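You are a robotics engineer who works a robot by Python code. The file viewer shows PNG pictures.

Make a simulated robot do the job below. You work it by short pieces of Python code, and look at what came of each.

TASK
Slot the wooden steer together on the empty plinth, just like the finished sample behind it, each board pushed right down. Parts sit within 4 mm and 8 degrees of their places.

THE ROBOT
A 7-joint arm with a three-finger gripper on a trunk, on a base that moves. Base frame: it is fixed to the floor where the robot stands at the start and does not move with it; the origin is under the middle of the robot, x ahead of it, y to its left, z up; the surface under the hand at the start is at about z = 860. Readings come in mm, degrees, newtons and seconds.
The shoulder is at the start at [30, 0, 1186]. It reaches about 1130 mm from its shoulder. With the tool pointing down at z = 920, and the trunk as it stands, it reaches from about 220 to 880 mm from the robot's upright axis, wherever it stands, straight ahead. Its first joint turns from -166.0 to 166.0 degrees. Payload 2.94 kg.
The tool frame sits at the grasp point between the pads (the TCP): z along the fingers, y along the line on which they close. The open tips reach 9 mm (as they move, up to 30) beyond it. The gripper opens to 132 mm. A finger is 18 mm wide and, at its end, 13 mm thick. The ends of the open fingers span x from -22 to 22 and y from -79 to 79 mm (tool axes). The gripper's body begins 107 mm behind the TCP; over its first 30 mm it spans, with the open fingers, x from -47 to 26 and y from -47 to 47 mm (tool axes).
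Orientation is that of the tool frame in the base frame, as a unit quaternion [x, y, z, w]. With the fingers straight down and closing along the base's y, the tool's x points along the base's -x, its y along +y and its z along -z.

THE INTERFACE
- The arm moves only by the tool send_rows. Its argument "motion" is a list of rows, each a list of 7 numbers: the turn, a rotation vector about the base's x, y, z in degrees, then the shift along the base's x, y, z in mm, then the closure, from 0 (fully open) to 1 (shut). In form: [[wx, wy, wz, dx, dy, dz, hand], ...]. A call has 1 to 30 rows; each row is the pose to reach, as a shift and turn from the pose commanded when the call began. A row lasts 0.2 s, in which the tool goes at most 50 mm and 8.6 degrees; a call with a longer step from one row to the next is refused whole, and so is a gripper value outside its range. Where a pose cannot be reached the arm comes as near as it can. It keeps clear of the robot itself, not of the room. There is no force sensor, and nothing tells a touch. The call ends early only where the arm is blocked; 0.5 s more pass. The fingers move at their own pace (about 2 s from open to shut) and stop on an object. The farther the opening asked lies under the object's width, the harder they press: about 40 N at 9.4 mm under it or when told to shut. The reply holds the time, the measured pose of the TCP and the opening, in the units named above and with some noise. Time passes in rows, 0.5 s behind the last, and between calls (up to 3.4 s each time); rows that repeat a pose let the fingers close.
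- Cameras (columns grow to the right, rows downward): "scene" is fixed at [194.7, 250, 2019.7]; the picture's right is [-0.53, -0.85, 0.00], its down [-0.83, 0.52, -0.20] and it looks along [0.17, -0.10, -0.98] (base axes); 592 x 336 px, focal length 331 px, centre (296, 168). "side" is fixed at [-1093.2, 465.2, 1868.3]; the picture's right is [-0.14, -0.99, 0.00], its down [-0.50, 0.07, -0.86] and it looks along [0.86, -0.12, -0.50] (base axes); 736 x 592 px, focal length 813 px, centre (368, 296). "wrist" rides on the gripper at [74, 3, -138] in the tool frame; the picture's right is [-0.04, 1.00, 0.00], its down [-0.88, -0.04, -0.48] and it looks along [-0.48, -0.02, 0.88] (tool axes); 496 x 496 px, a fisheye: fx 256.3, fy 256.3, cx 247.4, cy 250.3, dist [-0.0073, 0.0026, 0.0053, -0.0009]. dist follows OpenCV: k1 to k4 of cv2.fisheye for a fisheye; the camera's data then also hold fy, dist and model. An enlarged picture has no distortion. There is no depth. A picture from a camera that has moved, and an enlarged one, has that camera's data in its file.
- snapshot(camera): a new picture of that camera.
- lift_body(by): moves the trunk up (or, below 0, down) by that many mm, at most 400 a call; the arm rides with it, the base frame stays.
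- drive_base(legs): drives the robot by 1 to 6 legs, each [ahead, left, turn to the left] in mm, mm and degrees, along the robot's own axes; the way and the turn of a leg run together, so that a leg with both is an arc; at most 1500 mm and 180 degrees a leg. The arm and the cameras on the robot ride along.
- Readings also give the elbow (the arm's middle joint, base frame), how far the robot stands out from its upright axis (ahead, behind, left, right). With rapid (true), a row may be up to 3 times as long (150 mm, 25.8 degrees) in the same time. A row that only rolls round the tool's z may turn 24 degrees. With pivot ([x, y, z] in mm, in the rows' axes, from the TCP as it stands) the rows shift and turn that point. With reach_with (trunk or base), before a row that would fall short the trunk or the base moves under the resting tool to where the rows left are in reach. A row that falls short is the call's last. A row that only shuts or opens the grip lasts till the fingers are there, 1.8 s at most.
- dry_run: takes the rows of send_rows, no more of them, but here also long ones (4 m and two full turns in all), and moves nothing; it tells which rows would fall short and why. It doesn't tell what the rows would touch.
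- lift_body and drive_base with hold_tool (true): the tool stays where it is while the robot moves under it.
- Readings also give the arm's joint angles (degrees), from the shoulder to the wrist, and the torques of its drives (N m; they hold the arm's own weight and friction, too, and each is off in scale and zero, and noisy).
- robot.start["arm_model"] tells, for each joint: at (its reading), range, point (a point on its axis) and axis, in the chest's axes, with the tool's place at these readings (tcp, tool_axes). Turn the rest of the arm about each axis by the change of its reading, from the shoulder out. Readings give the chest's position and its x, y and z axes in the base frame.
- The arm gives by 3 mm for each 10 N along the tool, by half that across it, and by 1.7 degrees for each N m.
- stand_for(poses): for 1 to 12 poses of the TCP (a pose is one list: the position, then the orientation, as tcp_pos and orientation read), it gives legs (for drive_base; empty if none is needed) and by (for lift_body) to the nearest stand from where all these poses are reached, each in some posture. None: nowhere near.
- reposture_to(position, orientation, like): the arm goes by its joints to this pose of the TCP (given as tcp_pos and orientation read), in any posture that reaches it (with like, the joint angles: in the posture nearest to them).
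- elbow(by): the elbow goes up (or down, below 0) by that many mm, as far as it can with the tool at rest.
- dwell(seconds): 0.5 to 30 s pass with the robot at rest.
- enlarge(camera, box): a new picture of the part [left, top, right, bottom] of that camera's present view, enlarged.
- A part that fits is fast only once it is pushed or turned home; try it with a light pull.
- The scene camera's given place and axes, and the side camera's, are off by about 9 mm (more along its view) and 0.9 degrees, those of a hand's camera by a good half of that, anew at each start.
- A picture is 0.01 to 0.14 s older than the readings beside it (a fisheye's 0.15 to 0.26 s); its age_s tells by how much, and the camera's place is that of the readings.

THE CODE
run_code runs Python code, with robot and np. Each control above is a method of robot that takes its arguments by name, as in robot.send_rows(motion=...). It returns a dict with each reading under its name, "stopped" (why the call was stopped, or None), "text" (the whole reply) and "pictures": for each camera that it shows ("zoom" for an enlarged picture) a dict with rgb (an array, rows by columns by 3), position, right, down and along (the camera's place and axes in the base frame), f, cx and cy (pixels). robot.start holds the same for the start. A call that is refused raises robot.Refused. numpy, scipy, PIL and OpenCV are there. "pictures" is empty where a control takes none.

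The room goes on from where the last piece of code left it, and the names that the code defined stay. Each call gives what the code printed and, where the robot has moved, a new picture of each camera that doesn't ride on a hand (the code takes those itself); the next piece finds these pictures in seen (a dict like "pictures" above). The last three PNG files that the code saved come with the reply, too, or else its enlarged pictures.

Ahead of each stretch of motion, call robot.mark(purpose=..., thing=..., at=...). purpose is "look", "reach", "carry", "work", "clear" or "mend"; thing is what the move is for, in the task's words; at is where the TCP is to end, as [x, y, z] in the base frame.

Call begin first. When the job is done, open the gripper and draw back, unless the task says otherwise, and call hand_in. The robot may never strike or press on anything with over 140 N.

Request:
begin()

```text
The code runs in /workdir/runs/start0.
clock: 0.0
tcp_pos: [483.6, -118.8, 1137.9]
orientation: [0.0, 1.0, 0.0, 0.0]
finger_gap: 131.8
joint angles: [14.8, -2.4, 21.0, 106.0, 0.0, 55.3, -14.8]
joint torques: [0.23, -14.19, -12.9, -9.11, -0.06, 0.12, 0.05]
elbow: [130.1, -23.4, 1607.6]
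trunk travel left (down, up): [-250.0, 290.0]
robot x, y, heading: [-3.6, -0.3, 0.2]
stands out: [543.0, 270.0, 288.0, 270.0]
chest position: [3.0, 0.4, 1186.7]
chest axes: [[1.0, 0.0, -0.0033], [0.0, 1.0, -0.0002], [0.0033, 0.0002, 1.0]]
at 0 s; pictures: scene, side
```

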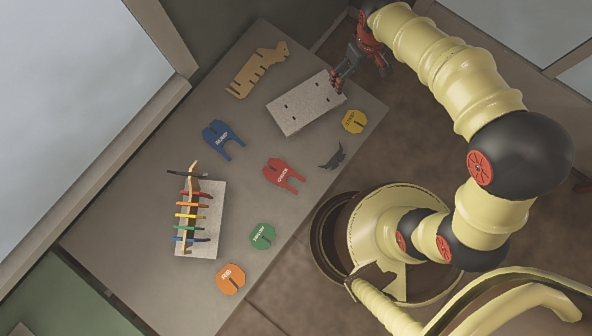

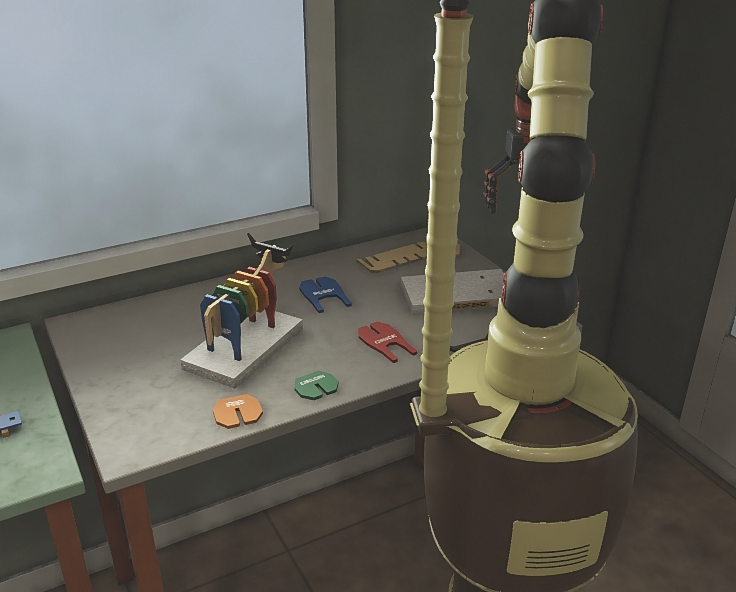

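```python
import os, json
from PIL import Image
print(robot.start.keys())
for k,v in robot.start.items():
    if k not in('pictures','text'): print(k,v)
for k,p in robot.start['pictures'].items():
    print(k,{a:b for a,b in p.items() if a!='rgb'})
r=robot.enlarge(camera='side',box=[170,220,330,400])
print(r.keys()); print(r['text'])
z=r['pictures']['zoom']; print({a:b for a,b in z.items() if a!='rgb'}, z['rgb'].shape)
r=robot.enlarge(camera='scene',box=[150,150,260,270])
r=robot.enlarge(camera='scene',box=[215,25,375,145])
```

```text
dict_keys(['stopped', 'text', 'clock', 'tcp_pos', 'orientation', 'finger_gap', 'joint angles', 'joint torques', 'elbow', 'trunk travel left (down, up)', 'robot x, y, heading', 'stands out', 'chest position', 'chest axes', 'pictures', 'arm_model'])
stopped None
clock 0.0
tcp_pos [483.6, -118.8, 1137.9]
orientation [0.0, 1.0, 0.0, 0.0]
finger_gap 131.8
joint angles [14.8, -2.4, 21.0, 106.0, 0.0, 55.3, -14.8]
joint torques [0.23, -14.19, -12.9, -9.11, -0.06, 0.12, 0.05]
elbow [130.1, -23.4, 1607.6]
trunk travel left (down, up) [-250.0, 290.0]
robot x, y, heading [-3.6, -0.3, 0.2]
stands out [543.0, 270.0, 288.0, 270.0]
chest position [3.0, 0.4, 1186.7]
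chest axes [[1.0, 0.0, -0.0033], [0.0, 1.0, -0.0002], [0.0033, 0.0002, 1.0]]
arm_model {'at': [14.76, -2.35, 20.96, 105.99, 0.04, 55.28, -14.78], 'range': [[-164.0, 164.0], [-84.0, 118.0], [-26.0, 95.0], [2.0, 147.0], [-164.0, 164.0], [-115.0, 115.0], [-172.0, 172.0]], 'point': [[26.6, -0.2, -176.8], [26.1, -0.3, 1.2], [16.4, 2.0, 224.5], [122.9, -26.2, 423.5], [251.0, -60.0, 383.2], [474.9, -118.8, 224.5], [475.3, -118.8, 154.5]], 'axis': [[0.0033, 0.0002, -1.0], [0.2548, 0.967, 0.0011], [0.2548, 0.967, 0.0011], [0.2548, 0.967, 0.0011], [0.7979, -0.2096, -0.5652], [0.2551, 0.9669, 0.0016], [0.0056, 0.0002, -1.0]], 'slides': [False, False, False, False, False, False, False], 'tcp': [476.4, -118.7, -43.5], 'tool_axes': [[-1.0, 0.0, -0.0056], [0.0, 1.0, 0.0002], [0.0056, 0.0002, -1.0]]}
scene {'position': array([ 194.7,  250. , 2019.7]), 'right': array([-0.5293, -0.8484,  0.    ]), 'down': array([-0.8319,  0.519 , -0.1966]), 'along': array([ 0.1668, -0.104 , -0.9805]), 'f': 331.1, 'cx': 296.0, 'cy': 168.0, 'age_s': 0.075}
wrist {'position': array([ 409.6, -115.1, 1276. ]), 'right': array([ 4.220e-02,  9.991e-01, -8.000e-04]), 'down': array([ 0.8783, -0.0368,  0.4768]), 'along': array([ 0.4763, -0.0209, -0.879 ]), 'f': 256.3, 'cx': 247.4, 'cy': 250.3, 'fy': 256.3, 'dist': array([-0.0073,  0.0026,  0.0053, -0.0009]), 'model': 'fisheye', 'age_s': 0.258}
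side {'position': array([-1093.2,   465.2,  1868.3]), 'right': array([-0.1367, -0.9906,  0.    ]), 'down': array([-0.4992,  0.0689, -0.8637]), 'along': array([ 0.8556, -0.118 , -0.504 ]), 'f': 813.3, 'cx': 368.0, 'cy': 296.0, 'age_s': 0.063}
dict_keys(['stopped', 'text', '3.29 times; it has an f, cx and cy of its own', 'pictures'])
3.29 times; it has an f, cx and cy of its own
{'position': array([-1093.2,   465.2,  1868.3]), 'right': array([-0.1367, -0.9906,  0.    ]), 'down': array([-0.4992,  0.0689, -0.8637]), 'along': array([ 0.8556, -0.118 , -0.504 ]), 'f': 2674.7, 'cx': 756.1, 'cy': 250.0, 'age_s': 0.063} (592, 736, 3)
at 0 s; pictures: 002_zoom.png, 003_zoom.png, 004_zoom.png
```

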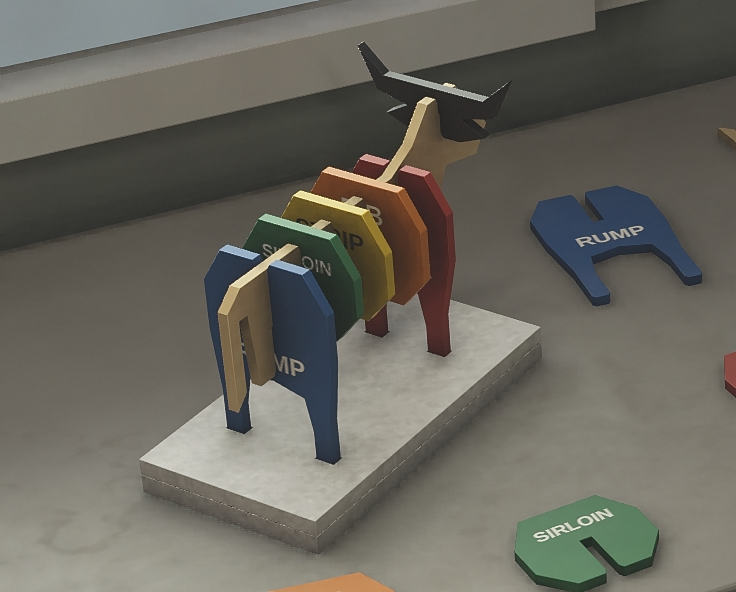

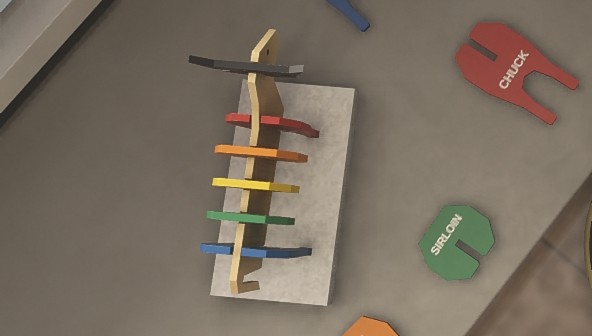

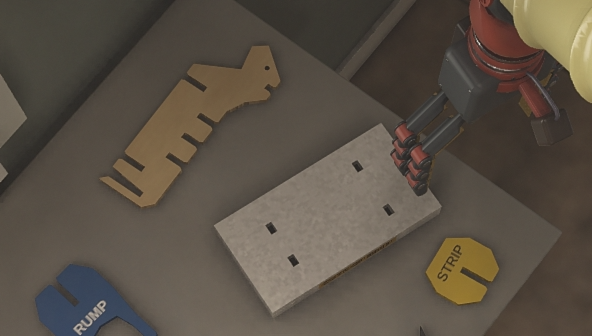

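```python
import cv2
def save(name,arr,scale=1):
    im=Image.fromarray(np.asarray(arr).astype(np.uint8))
    if scale!=1: im=im.resize((int(im.width*scale),int(im.height*scale)),Image.LANCZOS)
    im.save(name)
Z={}
def zoom(name,cam,box,scale=1):
    r=robot.enlarge(camera=cam,box=box); z=r['pictures']['zoom']; Z[name]=z
    save(name+'.png',z['rgb'],scale); print(name,z['rgb'].shape,z['f'],z['cx'],z['cy'])
    return z
save('w0.png',robot.start['pictures']['wrist']['rgb'],2)
zoom('s_body','scene',[208,38,306,94],2)
zoom('s_plinth','scene',[250,67,370,140],2)
print(os.getcwd(),os.listdir('.'))
```

```text
s_body (336, 592, 3) 1986.7 530.0 780.0
s_plinth (336, 592, 3) 1524.0 231.6 464.9
/workdir/runs/start0 ['now.json', '.link', '.new', '.mark', '.shown', 's_body.png', 'printed.txt', 'w0.png', 's_plinth.png', 'pics']
at 0 s; pictures: w0.png, s_body.png, s_plinth.png
```

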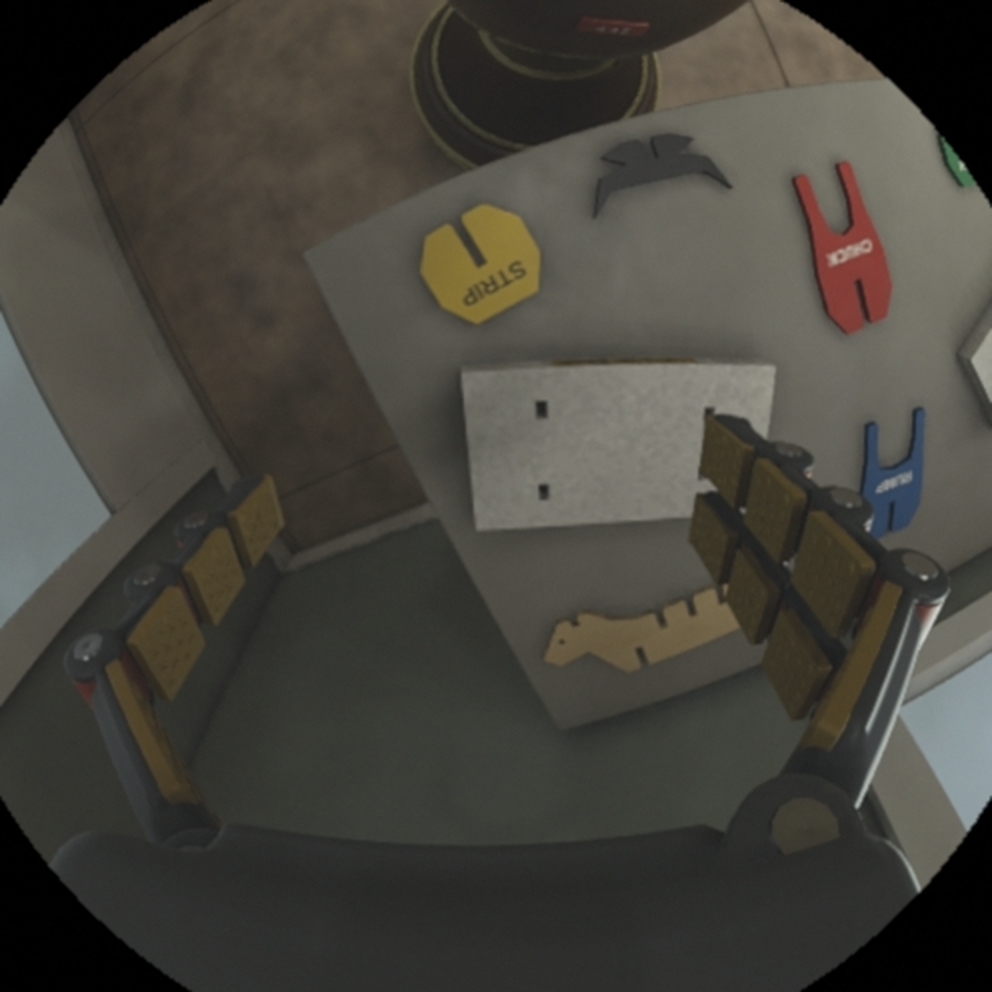

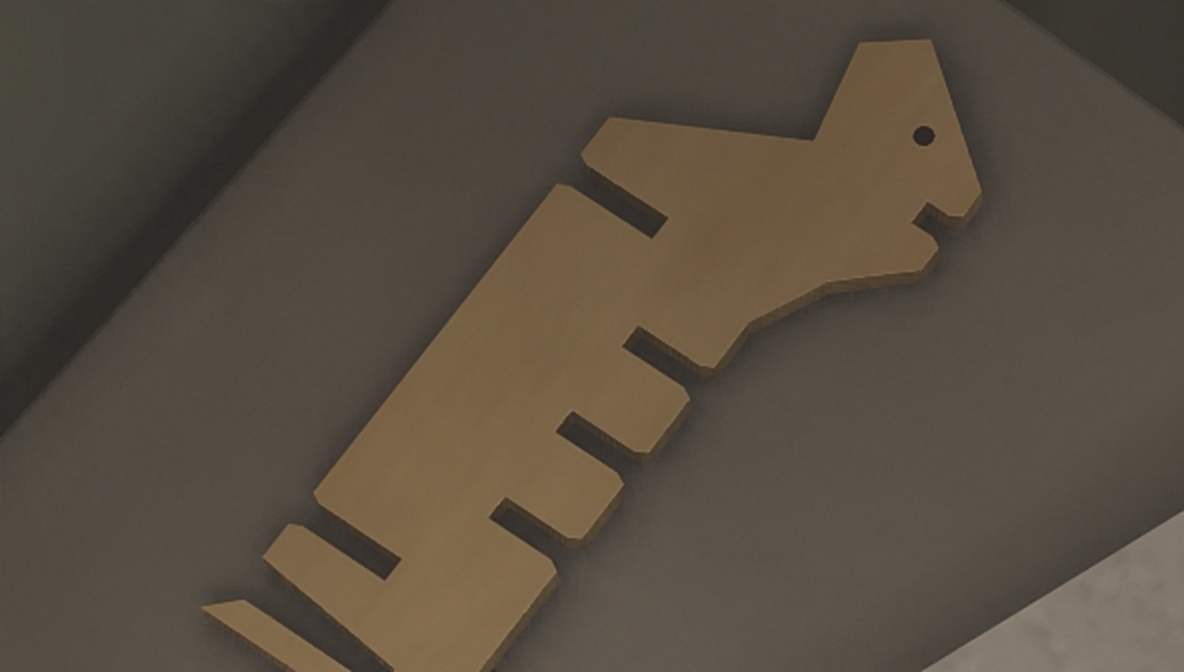

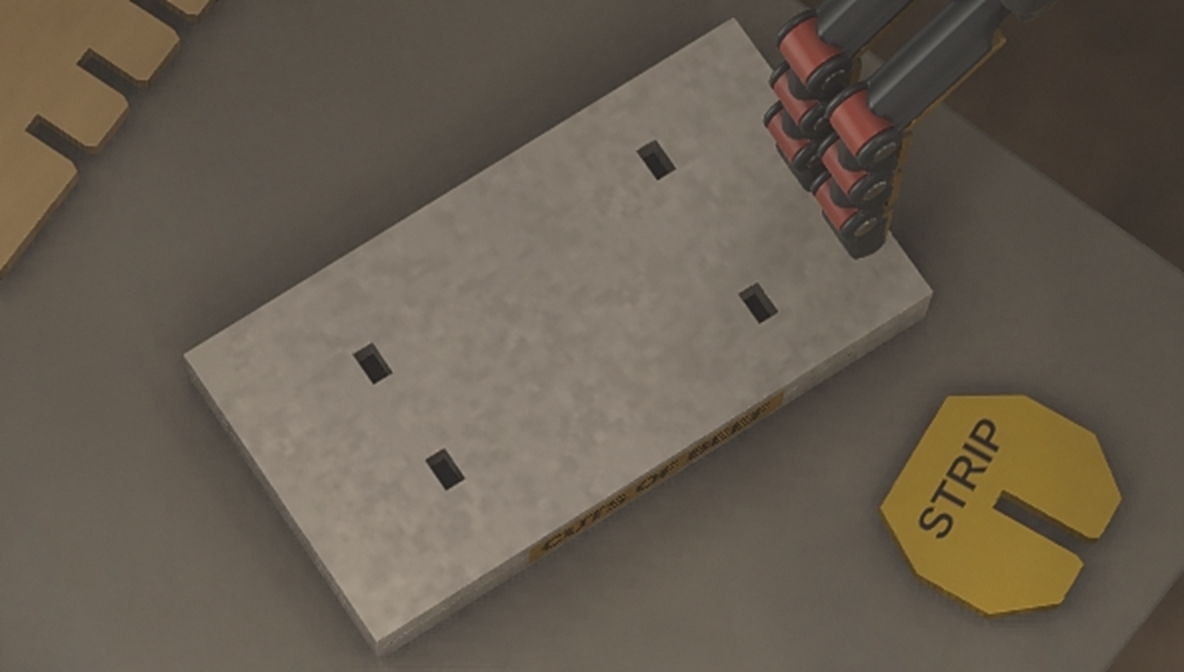

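```python
zoom('d_samp1','side',[185,222,308,321],1.6)
zoom('d_samp2','side',[175,290,310,395],1.6)
zoom('s_samp1','scene',[145,152,245,208],2)
```

```text
d_samp1 (592, 736, 3) 4863.1 1094.5 442.5
d_samp2 (592, 736, 3) 4433.7 1052.2 42.5
s_samp1 (336, 592, 3) 1960.2 893.9 97.0
at 0 s; pictures: d_samp1.png, d_samp2.png, s_samp1.png
```

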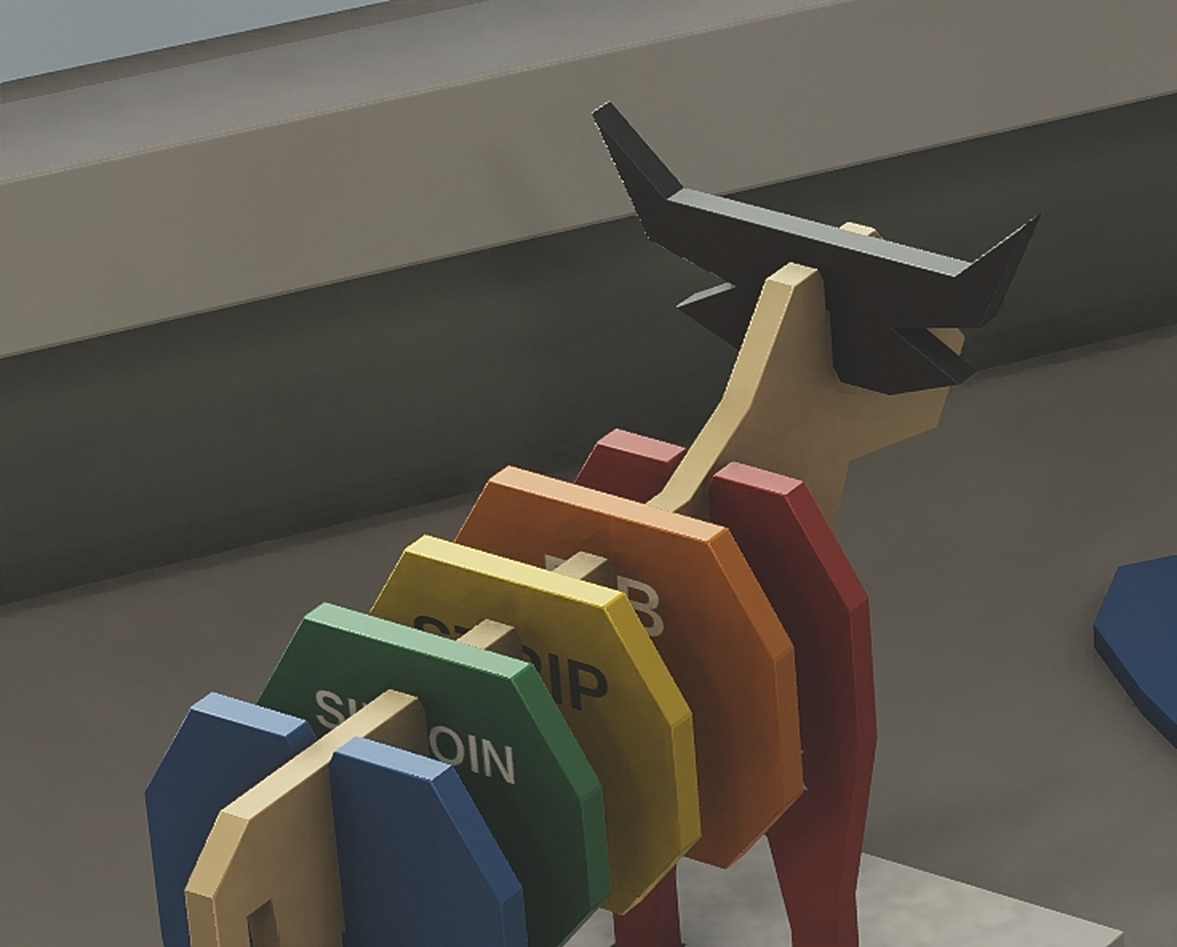

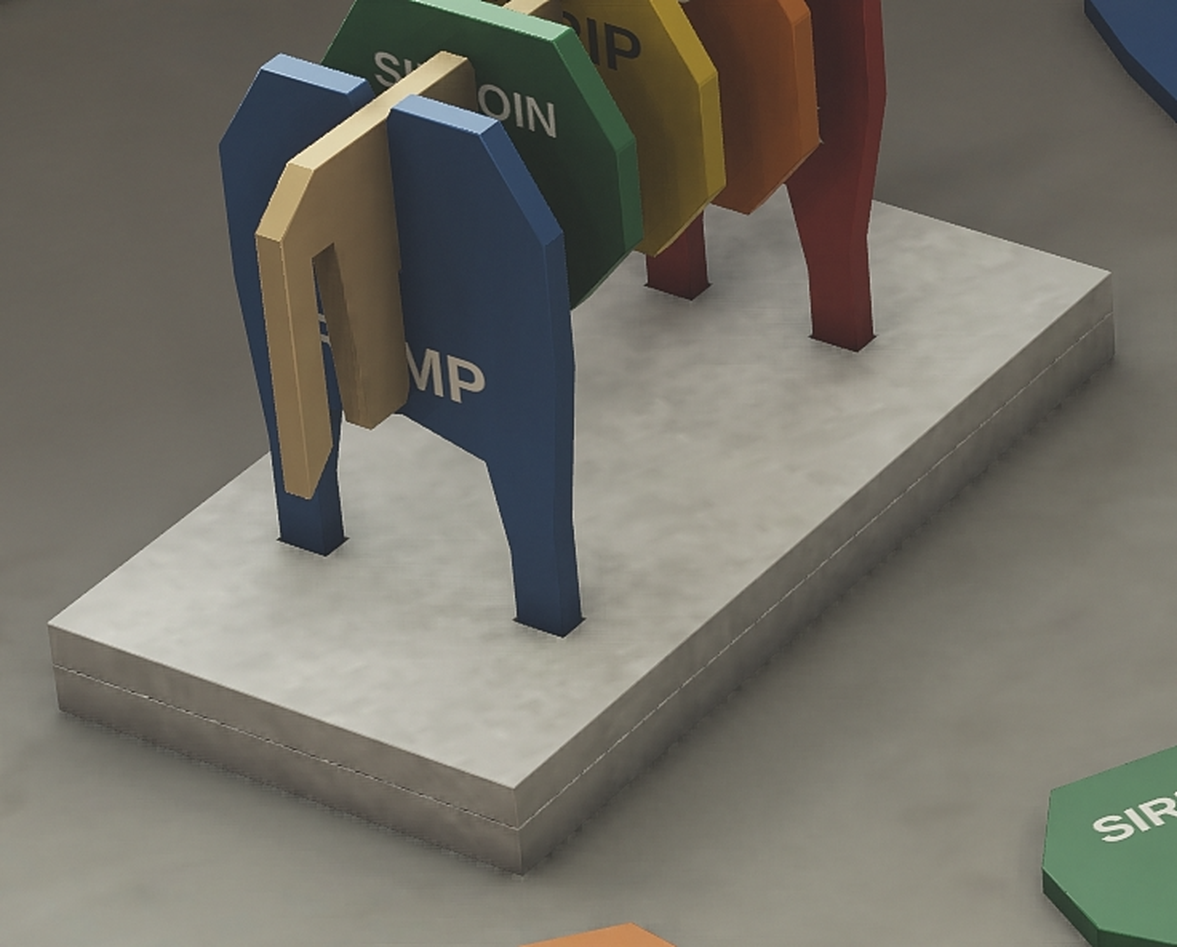

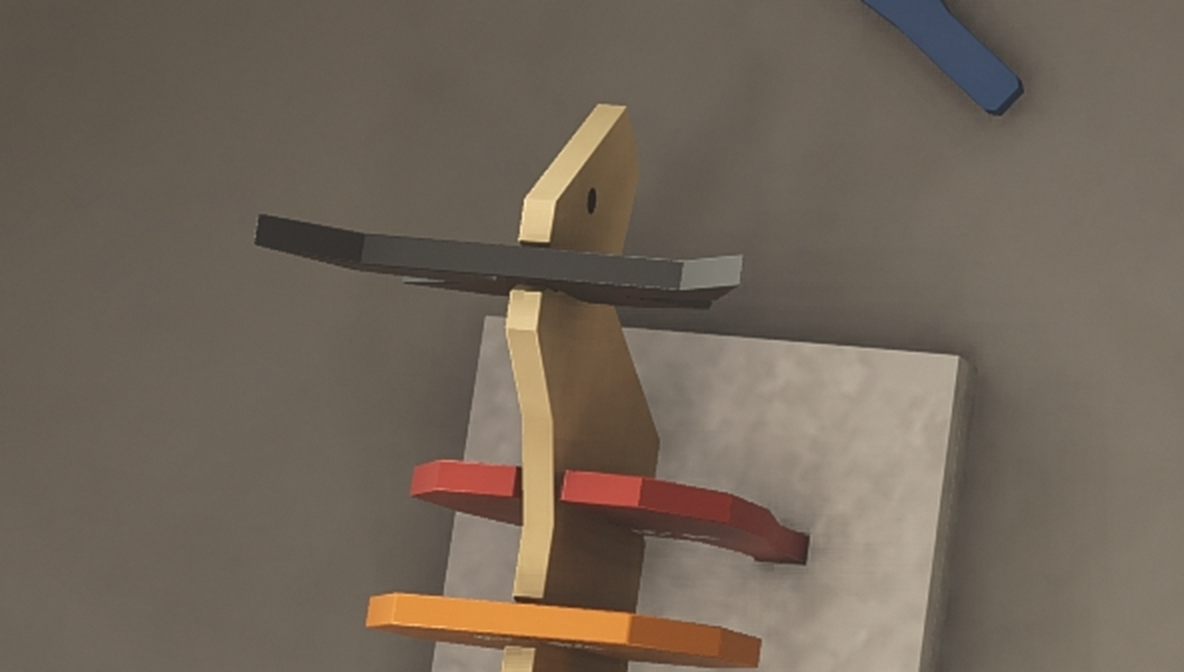

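```python
zoom('s_samp2','scene',[145,205,245,261],2)
zoom('s_horn','scene',[258,138,356,196],2)
zoom('d_plinth','side',[350,225,520,325],1.6)
```

```text
s_samp2 (336, 592, 3) 1960.2 893.9 -216.8
s_horn (336, 592, 3) 1918.2 232.3 173.8
d_plinth (592, 736, 3) 3520.9 77.9 386.9
at 0 s; pictures: s_samp2.png, s_horn.png, d_plinth.png
```

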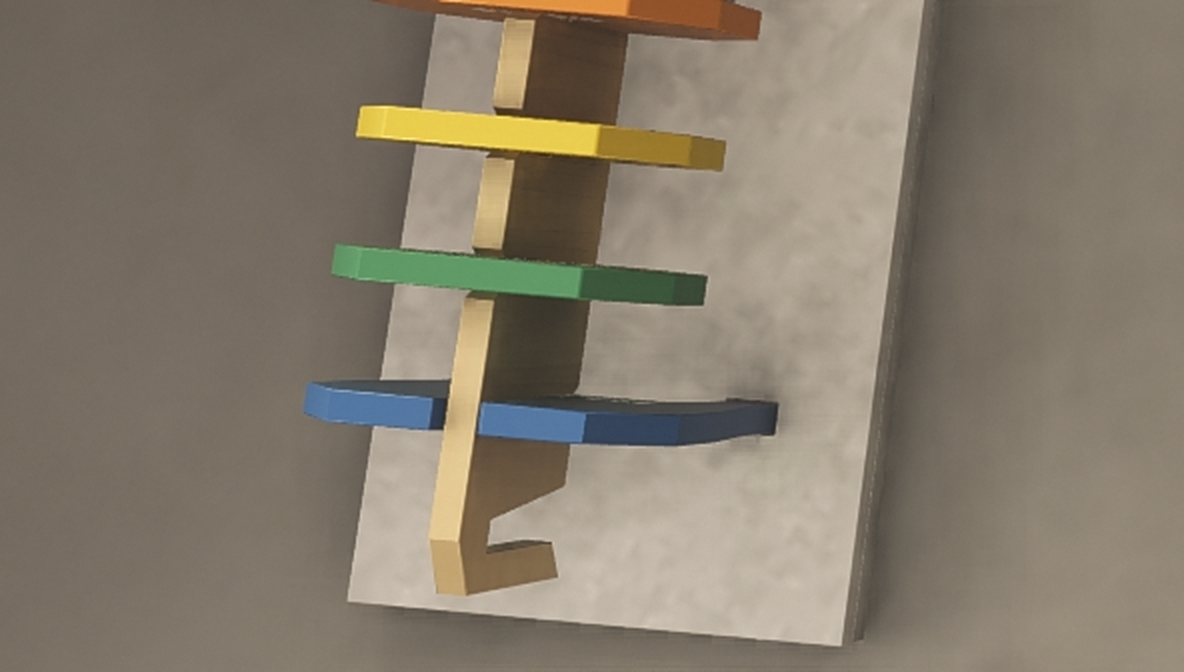

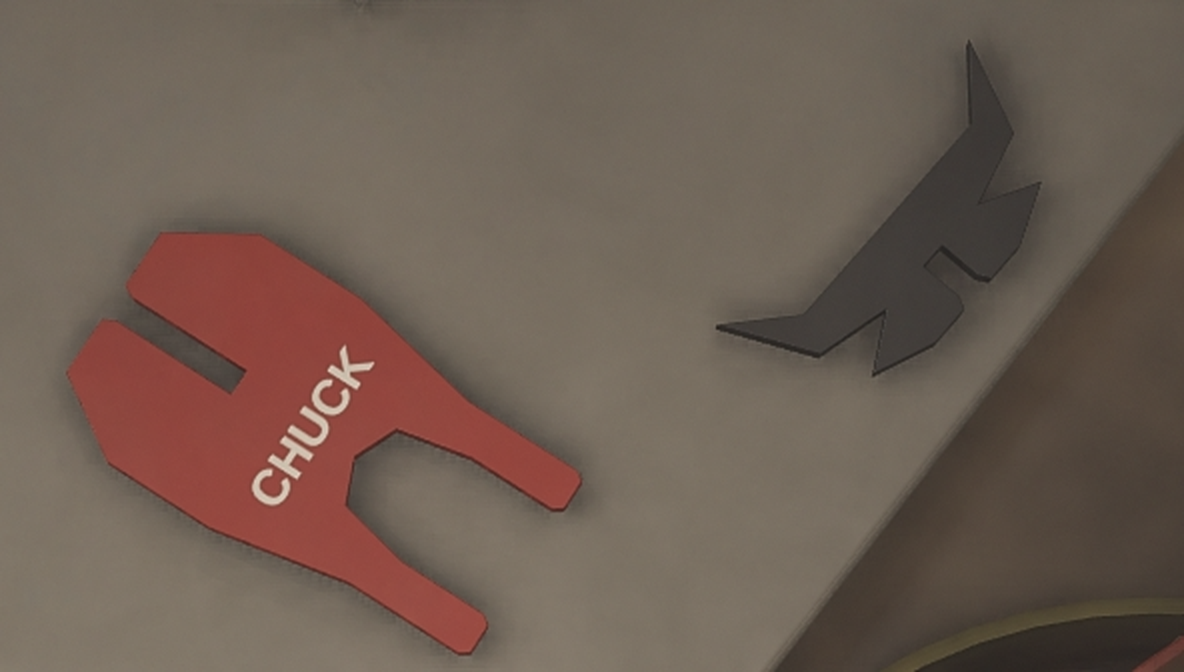

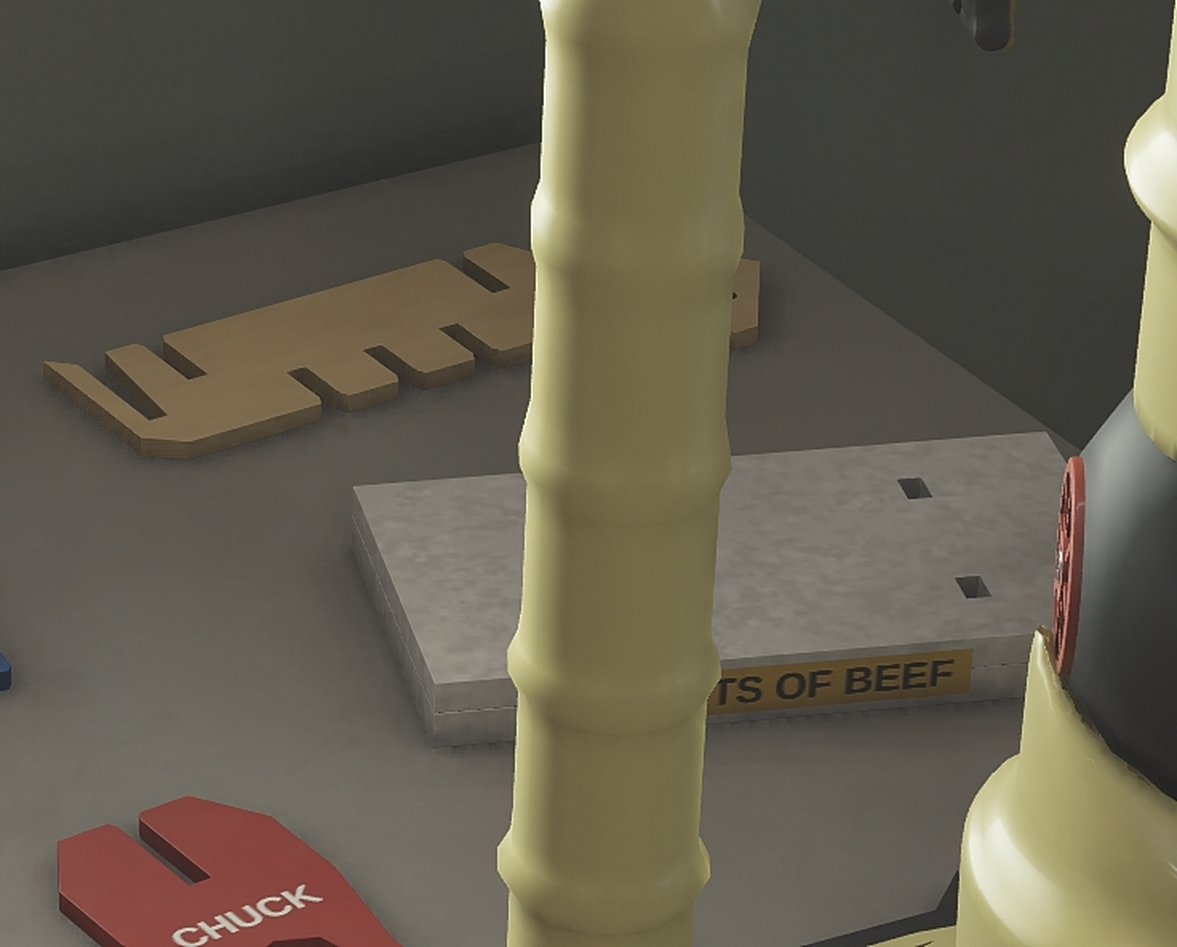

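```python
from scipy.spatial.transform import Rotation as Rot
def camR(c):
    R=np.array([c['right'],c['down'],c['along']],float).T
    u,s,vt=np.linalg.svd(R); return u@vt
def proj(c,P):
    P=np.asarray(P,float); q=(P-c['position'])@camR(c)
    if c.get('model')=='fisheye':
        r=np.hypot(q[...,0],q[...,1]); th=np.arctan2(r,q[...,2]); k=c['dist']
        td=th*(1+k[0]*th**2+k[1]*th**4+k[2]*th**6+k[3]*th**8); s=td/np.maximum(r,1e-9)
        return np.stack([c['f']*q[...,0]*s+c['cx'],c['f']*q[...,1]*s+c['cy']],-1)
    return np.stack([c['f']*q[...,0]/q[...,2]+c['cx'],c['f']*q[...,1]/q[...,2]+c['cy']],-1)
def ray(c,uv):
    uv=np.asarray(uv,float); x=(uv[...,0]-c['cx'])/c['f']; y=(uv[...,1]-c['cy'])/c['f']
    if c.get('model')=='fisheye':
        td=np.hypot(x,y); th=td.copy(); k=c['dist']
        for i in range(20): th=td/(1+k[0]*th**2+k[1]*th**4+k[2]*th**6+k[3]*th**8)
        s=np.sin(th)/np.maximum(td,1e-9); d=np.stack([x*s,y*s,np.cos(th)],-1)
    else: d=np.stack([x,y,np.ones_like(x)],-1)
    d=d@camR(c).T; return d/np.linalg.norm(d,axis=-1,keepdims=True)
def onz(c,uv,z):
    d=ray(c,uv); t=(z-c['position'][2])/d[...,2]; return c['position']+d*t[...,None]
# full 6x mosaic of scene table region
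tiles=[]
for top in range(10,340,50):
    for left in range(50,400,92):
        b=[left,min(top,336-56),left+98,min(top,336-56)+56]
        z=robot.enlarge(camera='scene',box=b)['pictures']['zoom']; tiles.append(z)
print(len(tiles))
def ortho(tiles,z,x0,x1,y0,y1,res):
    # image: columns = -y direction (y1 at left), rows = -x (x1 on top)
    ys=np.arange(y1,y0,-res); xs=np.arange(x1,x0,-res)
    X,Y=np.meshgrid(xs,ys,indexing='ij'); P=np.stack([X,Y,np.full_like(X,z)],-1)
    out=np.zeros(X.shape+(3,),np.float32); W=np.zeros(X.shape,np.float32)
    for t in tiles:
        uv=proj(t,P).astype(np.float32); h,w=t['rgb'].shape[:2]
        m=np.minimum(np.minimum(uv[...,0],w-1-uv[...,0]),np.minimum(uv[...,1],h-1-uv[...,1])).clip(0,30)
        if m.max()<=0: continue
        im=cv2.remap(t['rgb'].astype(np.float32),uv[...,0]-0.5,uv[...,1]-0.5,cv2.INTER_CUBIC)
        out+=im*m[...,None]; W+=m
    return (out/np.maximum(W,1e-6)[...,None]).clip(0,255)
S0=tiles
o=ortho(tiles,870,250,950,-350,900,0.8)
save('ortho.png',o); print(o.shape)
```

```text
28
(875, 1563, 3)
at 0 s; pictures: ortho.png
```

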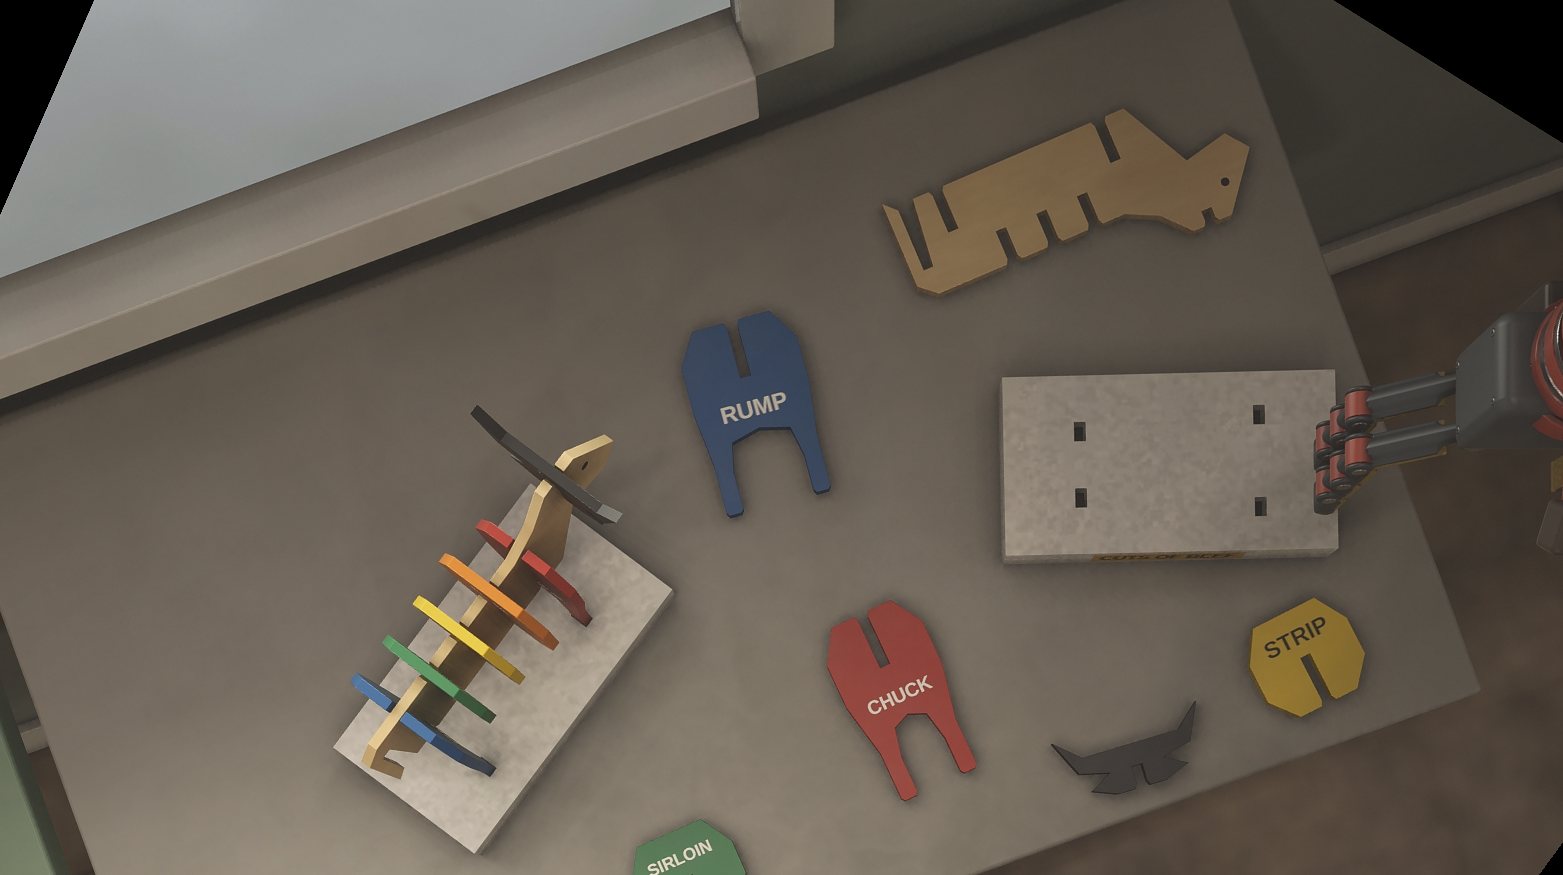

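```python
o=ortho(S0,870,0,1000,-300,1000,1.0)
save('ortho.png',o)
def wtiles(boxes):
    return [robot.enlarge(camera='wrist',box=[int(v) for v in b])['pictures']['zoom'] for b in boxes]
W0=wtiles([[l,t,l+83,t+83] for t in range(40,340,70) for l in range(190,420,70)]+[[413,40,496,123],[413,110,496,193],[413,180,496,263]])
print({a:b for a,b in W0[0].items() if a!='rgb'},W0[0]['rgb'].shape)
o=ortho(W0,870,250,950,-200,500,0.7)
save('orthow.png',o)
```

```text
{'position': array([ 409.6, -115.1, 1276. ]), 'right': array([ 4.220e-02,  9.991e-01, -8.000e-04]), 'down': array([ 0.8783, -0.0368,  0.4768]), 'along': array([ 0.4763, -0.0209, -0.879 ]), 'f': 886.7, 'cx': 322.9, 'cy': 977.9, 'age_s': 0.258} (496, 496, 3)
at 0 s; pictures: ortho.png, orthow.png
```

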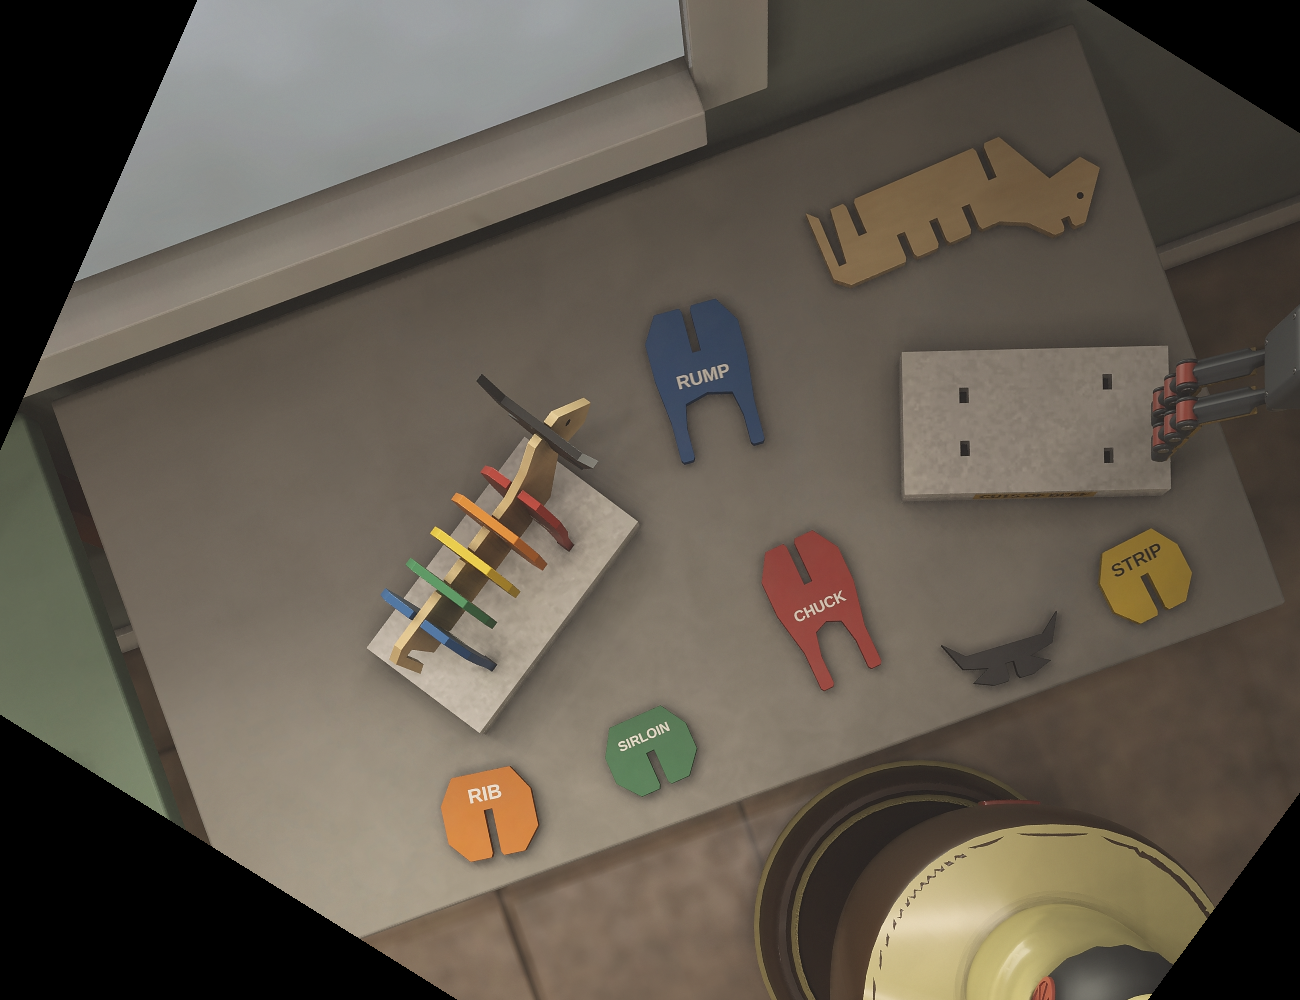

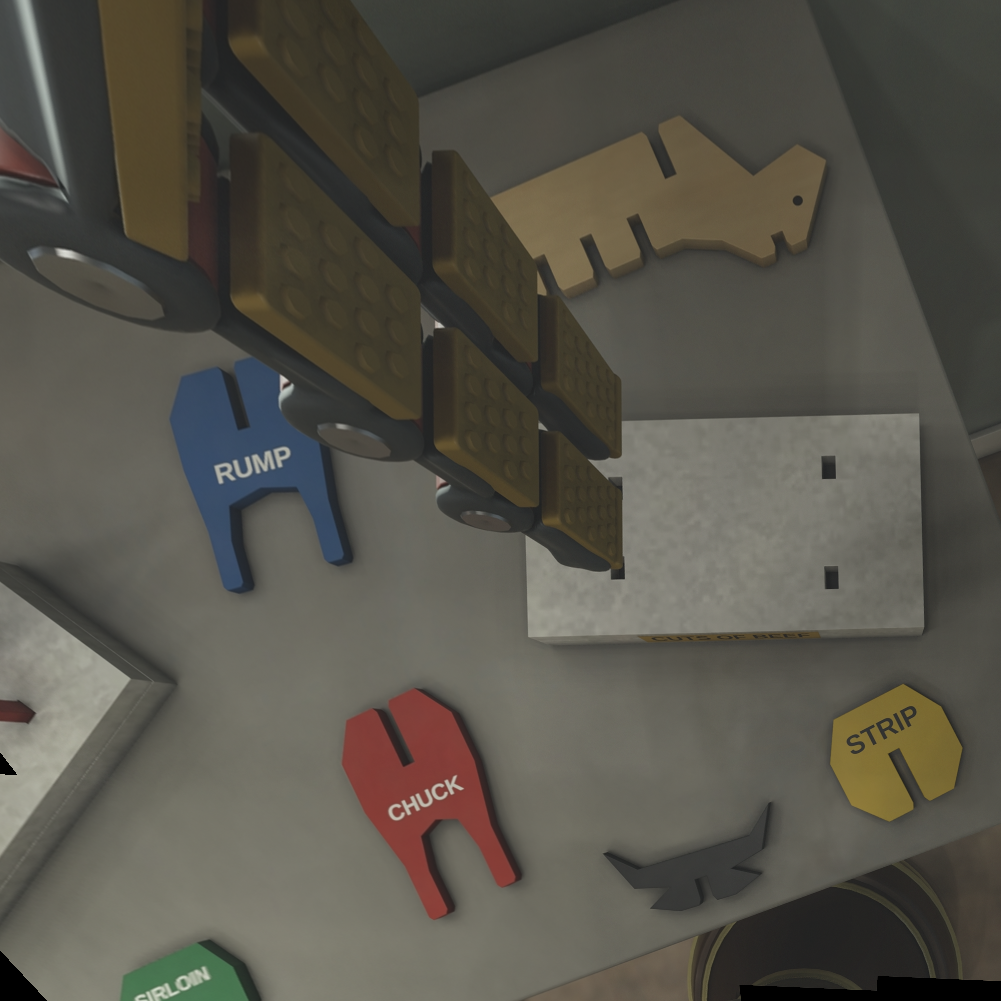

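```python
def sample(tiles,P,off=0.5):
    out=np.zeros(P.shape[:-1]+(3,),np.float32); W=np.zeros(P.shape[:-1],np.float32)
    for t in tiles:
        uv=proj(t,P).astype(np.float32); h,w=t['rgb'].shape[:2]
        m=np.minimum(np.minimum(uv[...,0],w-1-uv[...,0]),np.minimum(uv[...,1],h-1-uv[...,1])).clip(0,30)
        m=m*(((P-t['position'])@t['along'])>0)
        if m.max()<=0: continue
        im=cv2.remap(t['rgb'].astype(np.float32),uv[...,0]-off,uv[...,1]-off,cv2.INTER_CUBIC)
        out+=im*m[...,None]; W+=m
    return (out/np.maximum(W,1e-6)[...,None]).clip(0,255)
def planeview(tiles,O,U,V,u0,u1,v0,v1,res,grid=10,gain=1.3):
    us=np.arange(u0,u1,res); vs=np.arange(v1,v0,-res)
    UU,VV=np.meshgrid(us,vs); P=np.asarray(O,float)+UU[...,None]*np.asarray(U,float)+VV[...,None]*np.asarray(V,float)
    im=(sample(tiles,P)*gain).clip(0,255).astype(np.uint8)
    if grid:
        g=im.copy()
        for u in np.arange(np.ceil(u0/grid)*grid,u1,grid):
            x=int(round((u-u0)/res)); cv2.line(g,(x,0),(x,im.shape[0]),(255,255,255),1); cv2.putText(im,str(int(u)),(x+2,12),0,0.38,(255,255,0),1)
        for v in np.arange(np.ceil(v0/grid)*grid,v1,grid):
            y=int(round((v1-v)/res)); cv2.line(g,(0,y),(im.shape[1],y),(255,255,255),1); cv2.putText(im,str(int(v)),(2,y-2),0,0.38,(255,255,0),1)
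        im=cv2.addWeighted(im,0.85,g,0.15,0)
    return im
def uvax(a):  # a: azimuth of board's up direction, deg
    a=np.radians(a); V=np.array([np.cos(a),np.sin(a),0]); U=np.array([np.sin(a),-np.cos(a),0]); return U,V
init={'rump':(1000-453,1000-722,14.3),'chuck':(1000-678,1000-850,25),'rib':(1000-858,1000-498,11),'sirloin':(1000-788,1000-666,23),'strip':(1000-614,1000-1163,26.5),'horn':(1000-680,1000-1018,17),'spine':(1000-205,1000-838,22+180)}
ims=[]
for k in ['rump','chuck']:
    x,y,a=init[k]; U,V=uvax(a); ims.append(planeview(S0,[x,y,870],U,V,-60,60,-15,170,0.2))
save('a.png',np.hstack(ims))
ims=[]
for k in ['rib','sirloin','strip','horn']:
    x,y,a=init[k]; U,V=uvax(a); ims.append(planeview(S0,[x,y,870],U,V,-70,70,-10,105,0.2))
save('b.png',np.vstack([np.hstack(ims[:2]),np.hstack(ims[2:])]))
x,y,a=init['spine']; U,V=uvax(a); save('c.png',planeview(S0,[x,y,870],U,V,-270,50,-15,130,0.2))
```

```text
at 0 s; pictures: a.png, b.png, c.png
```

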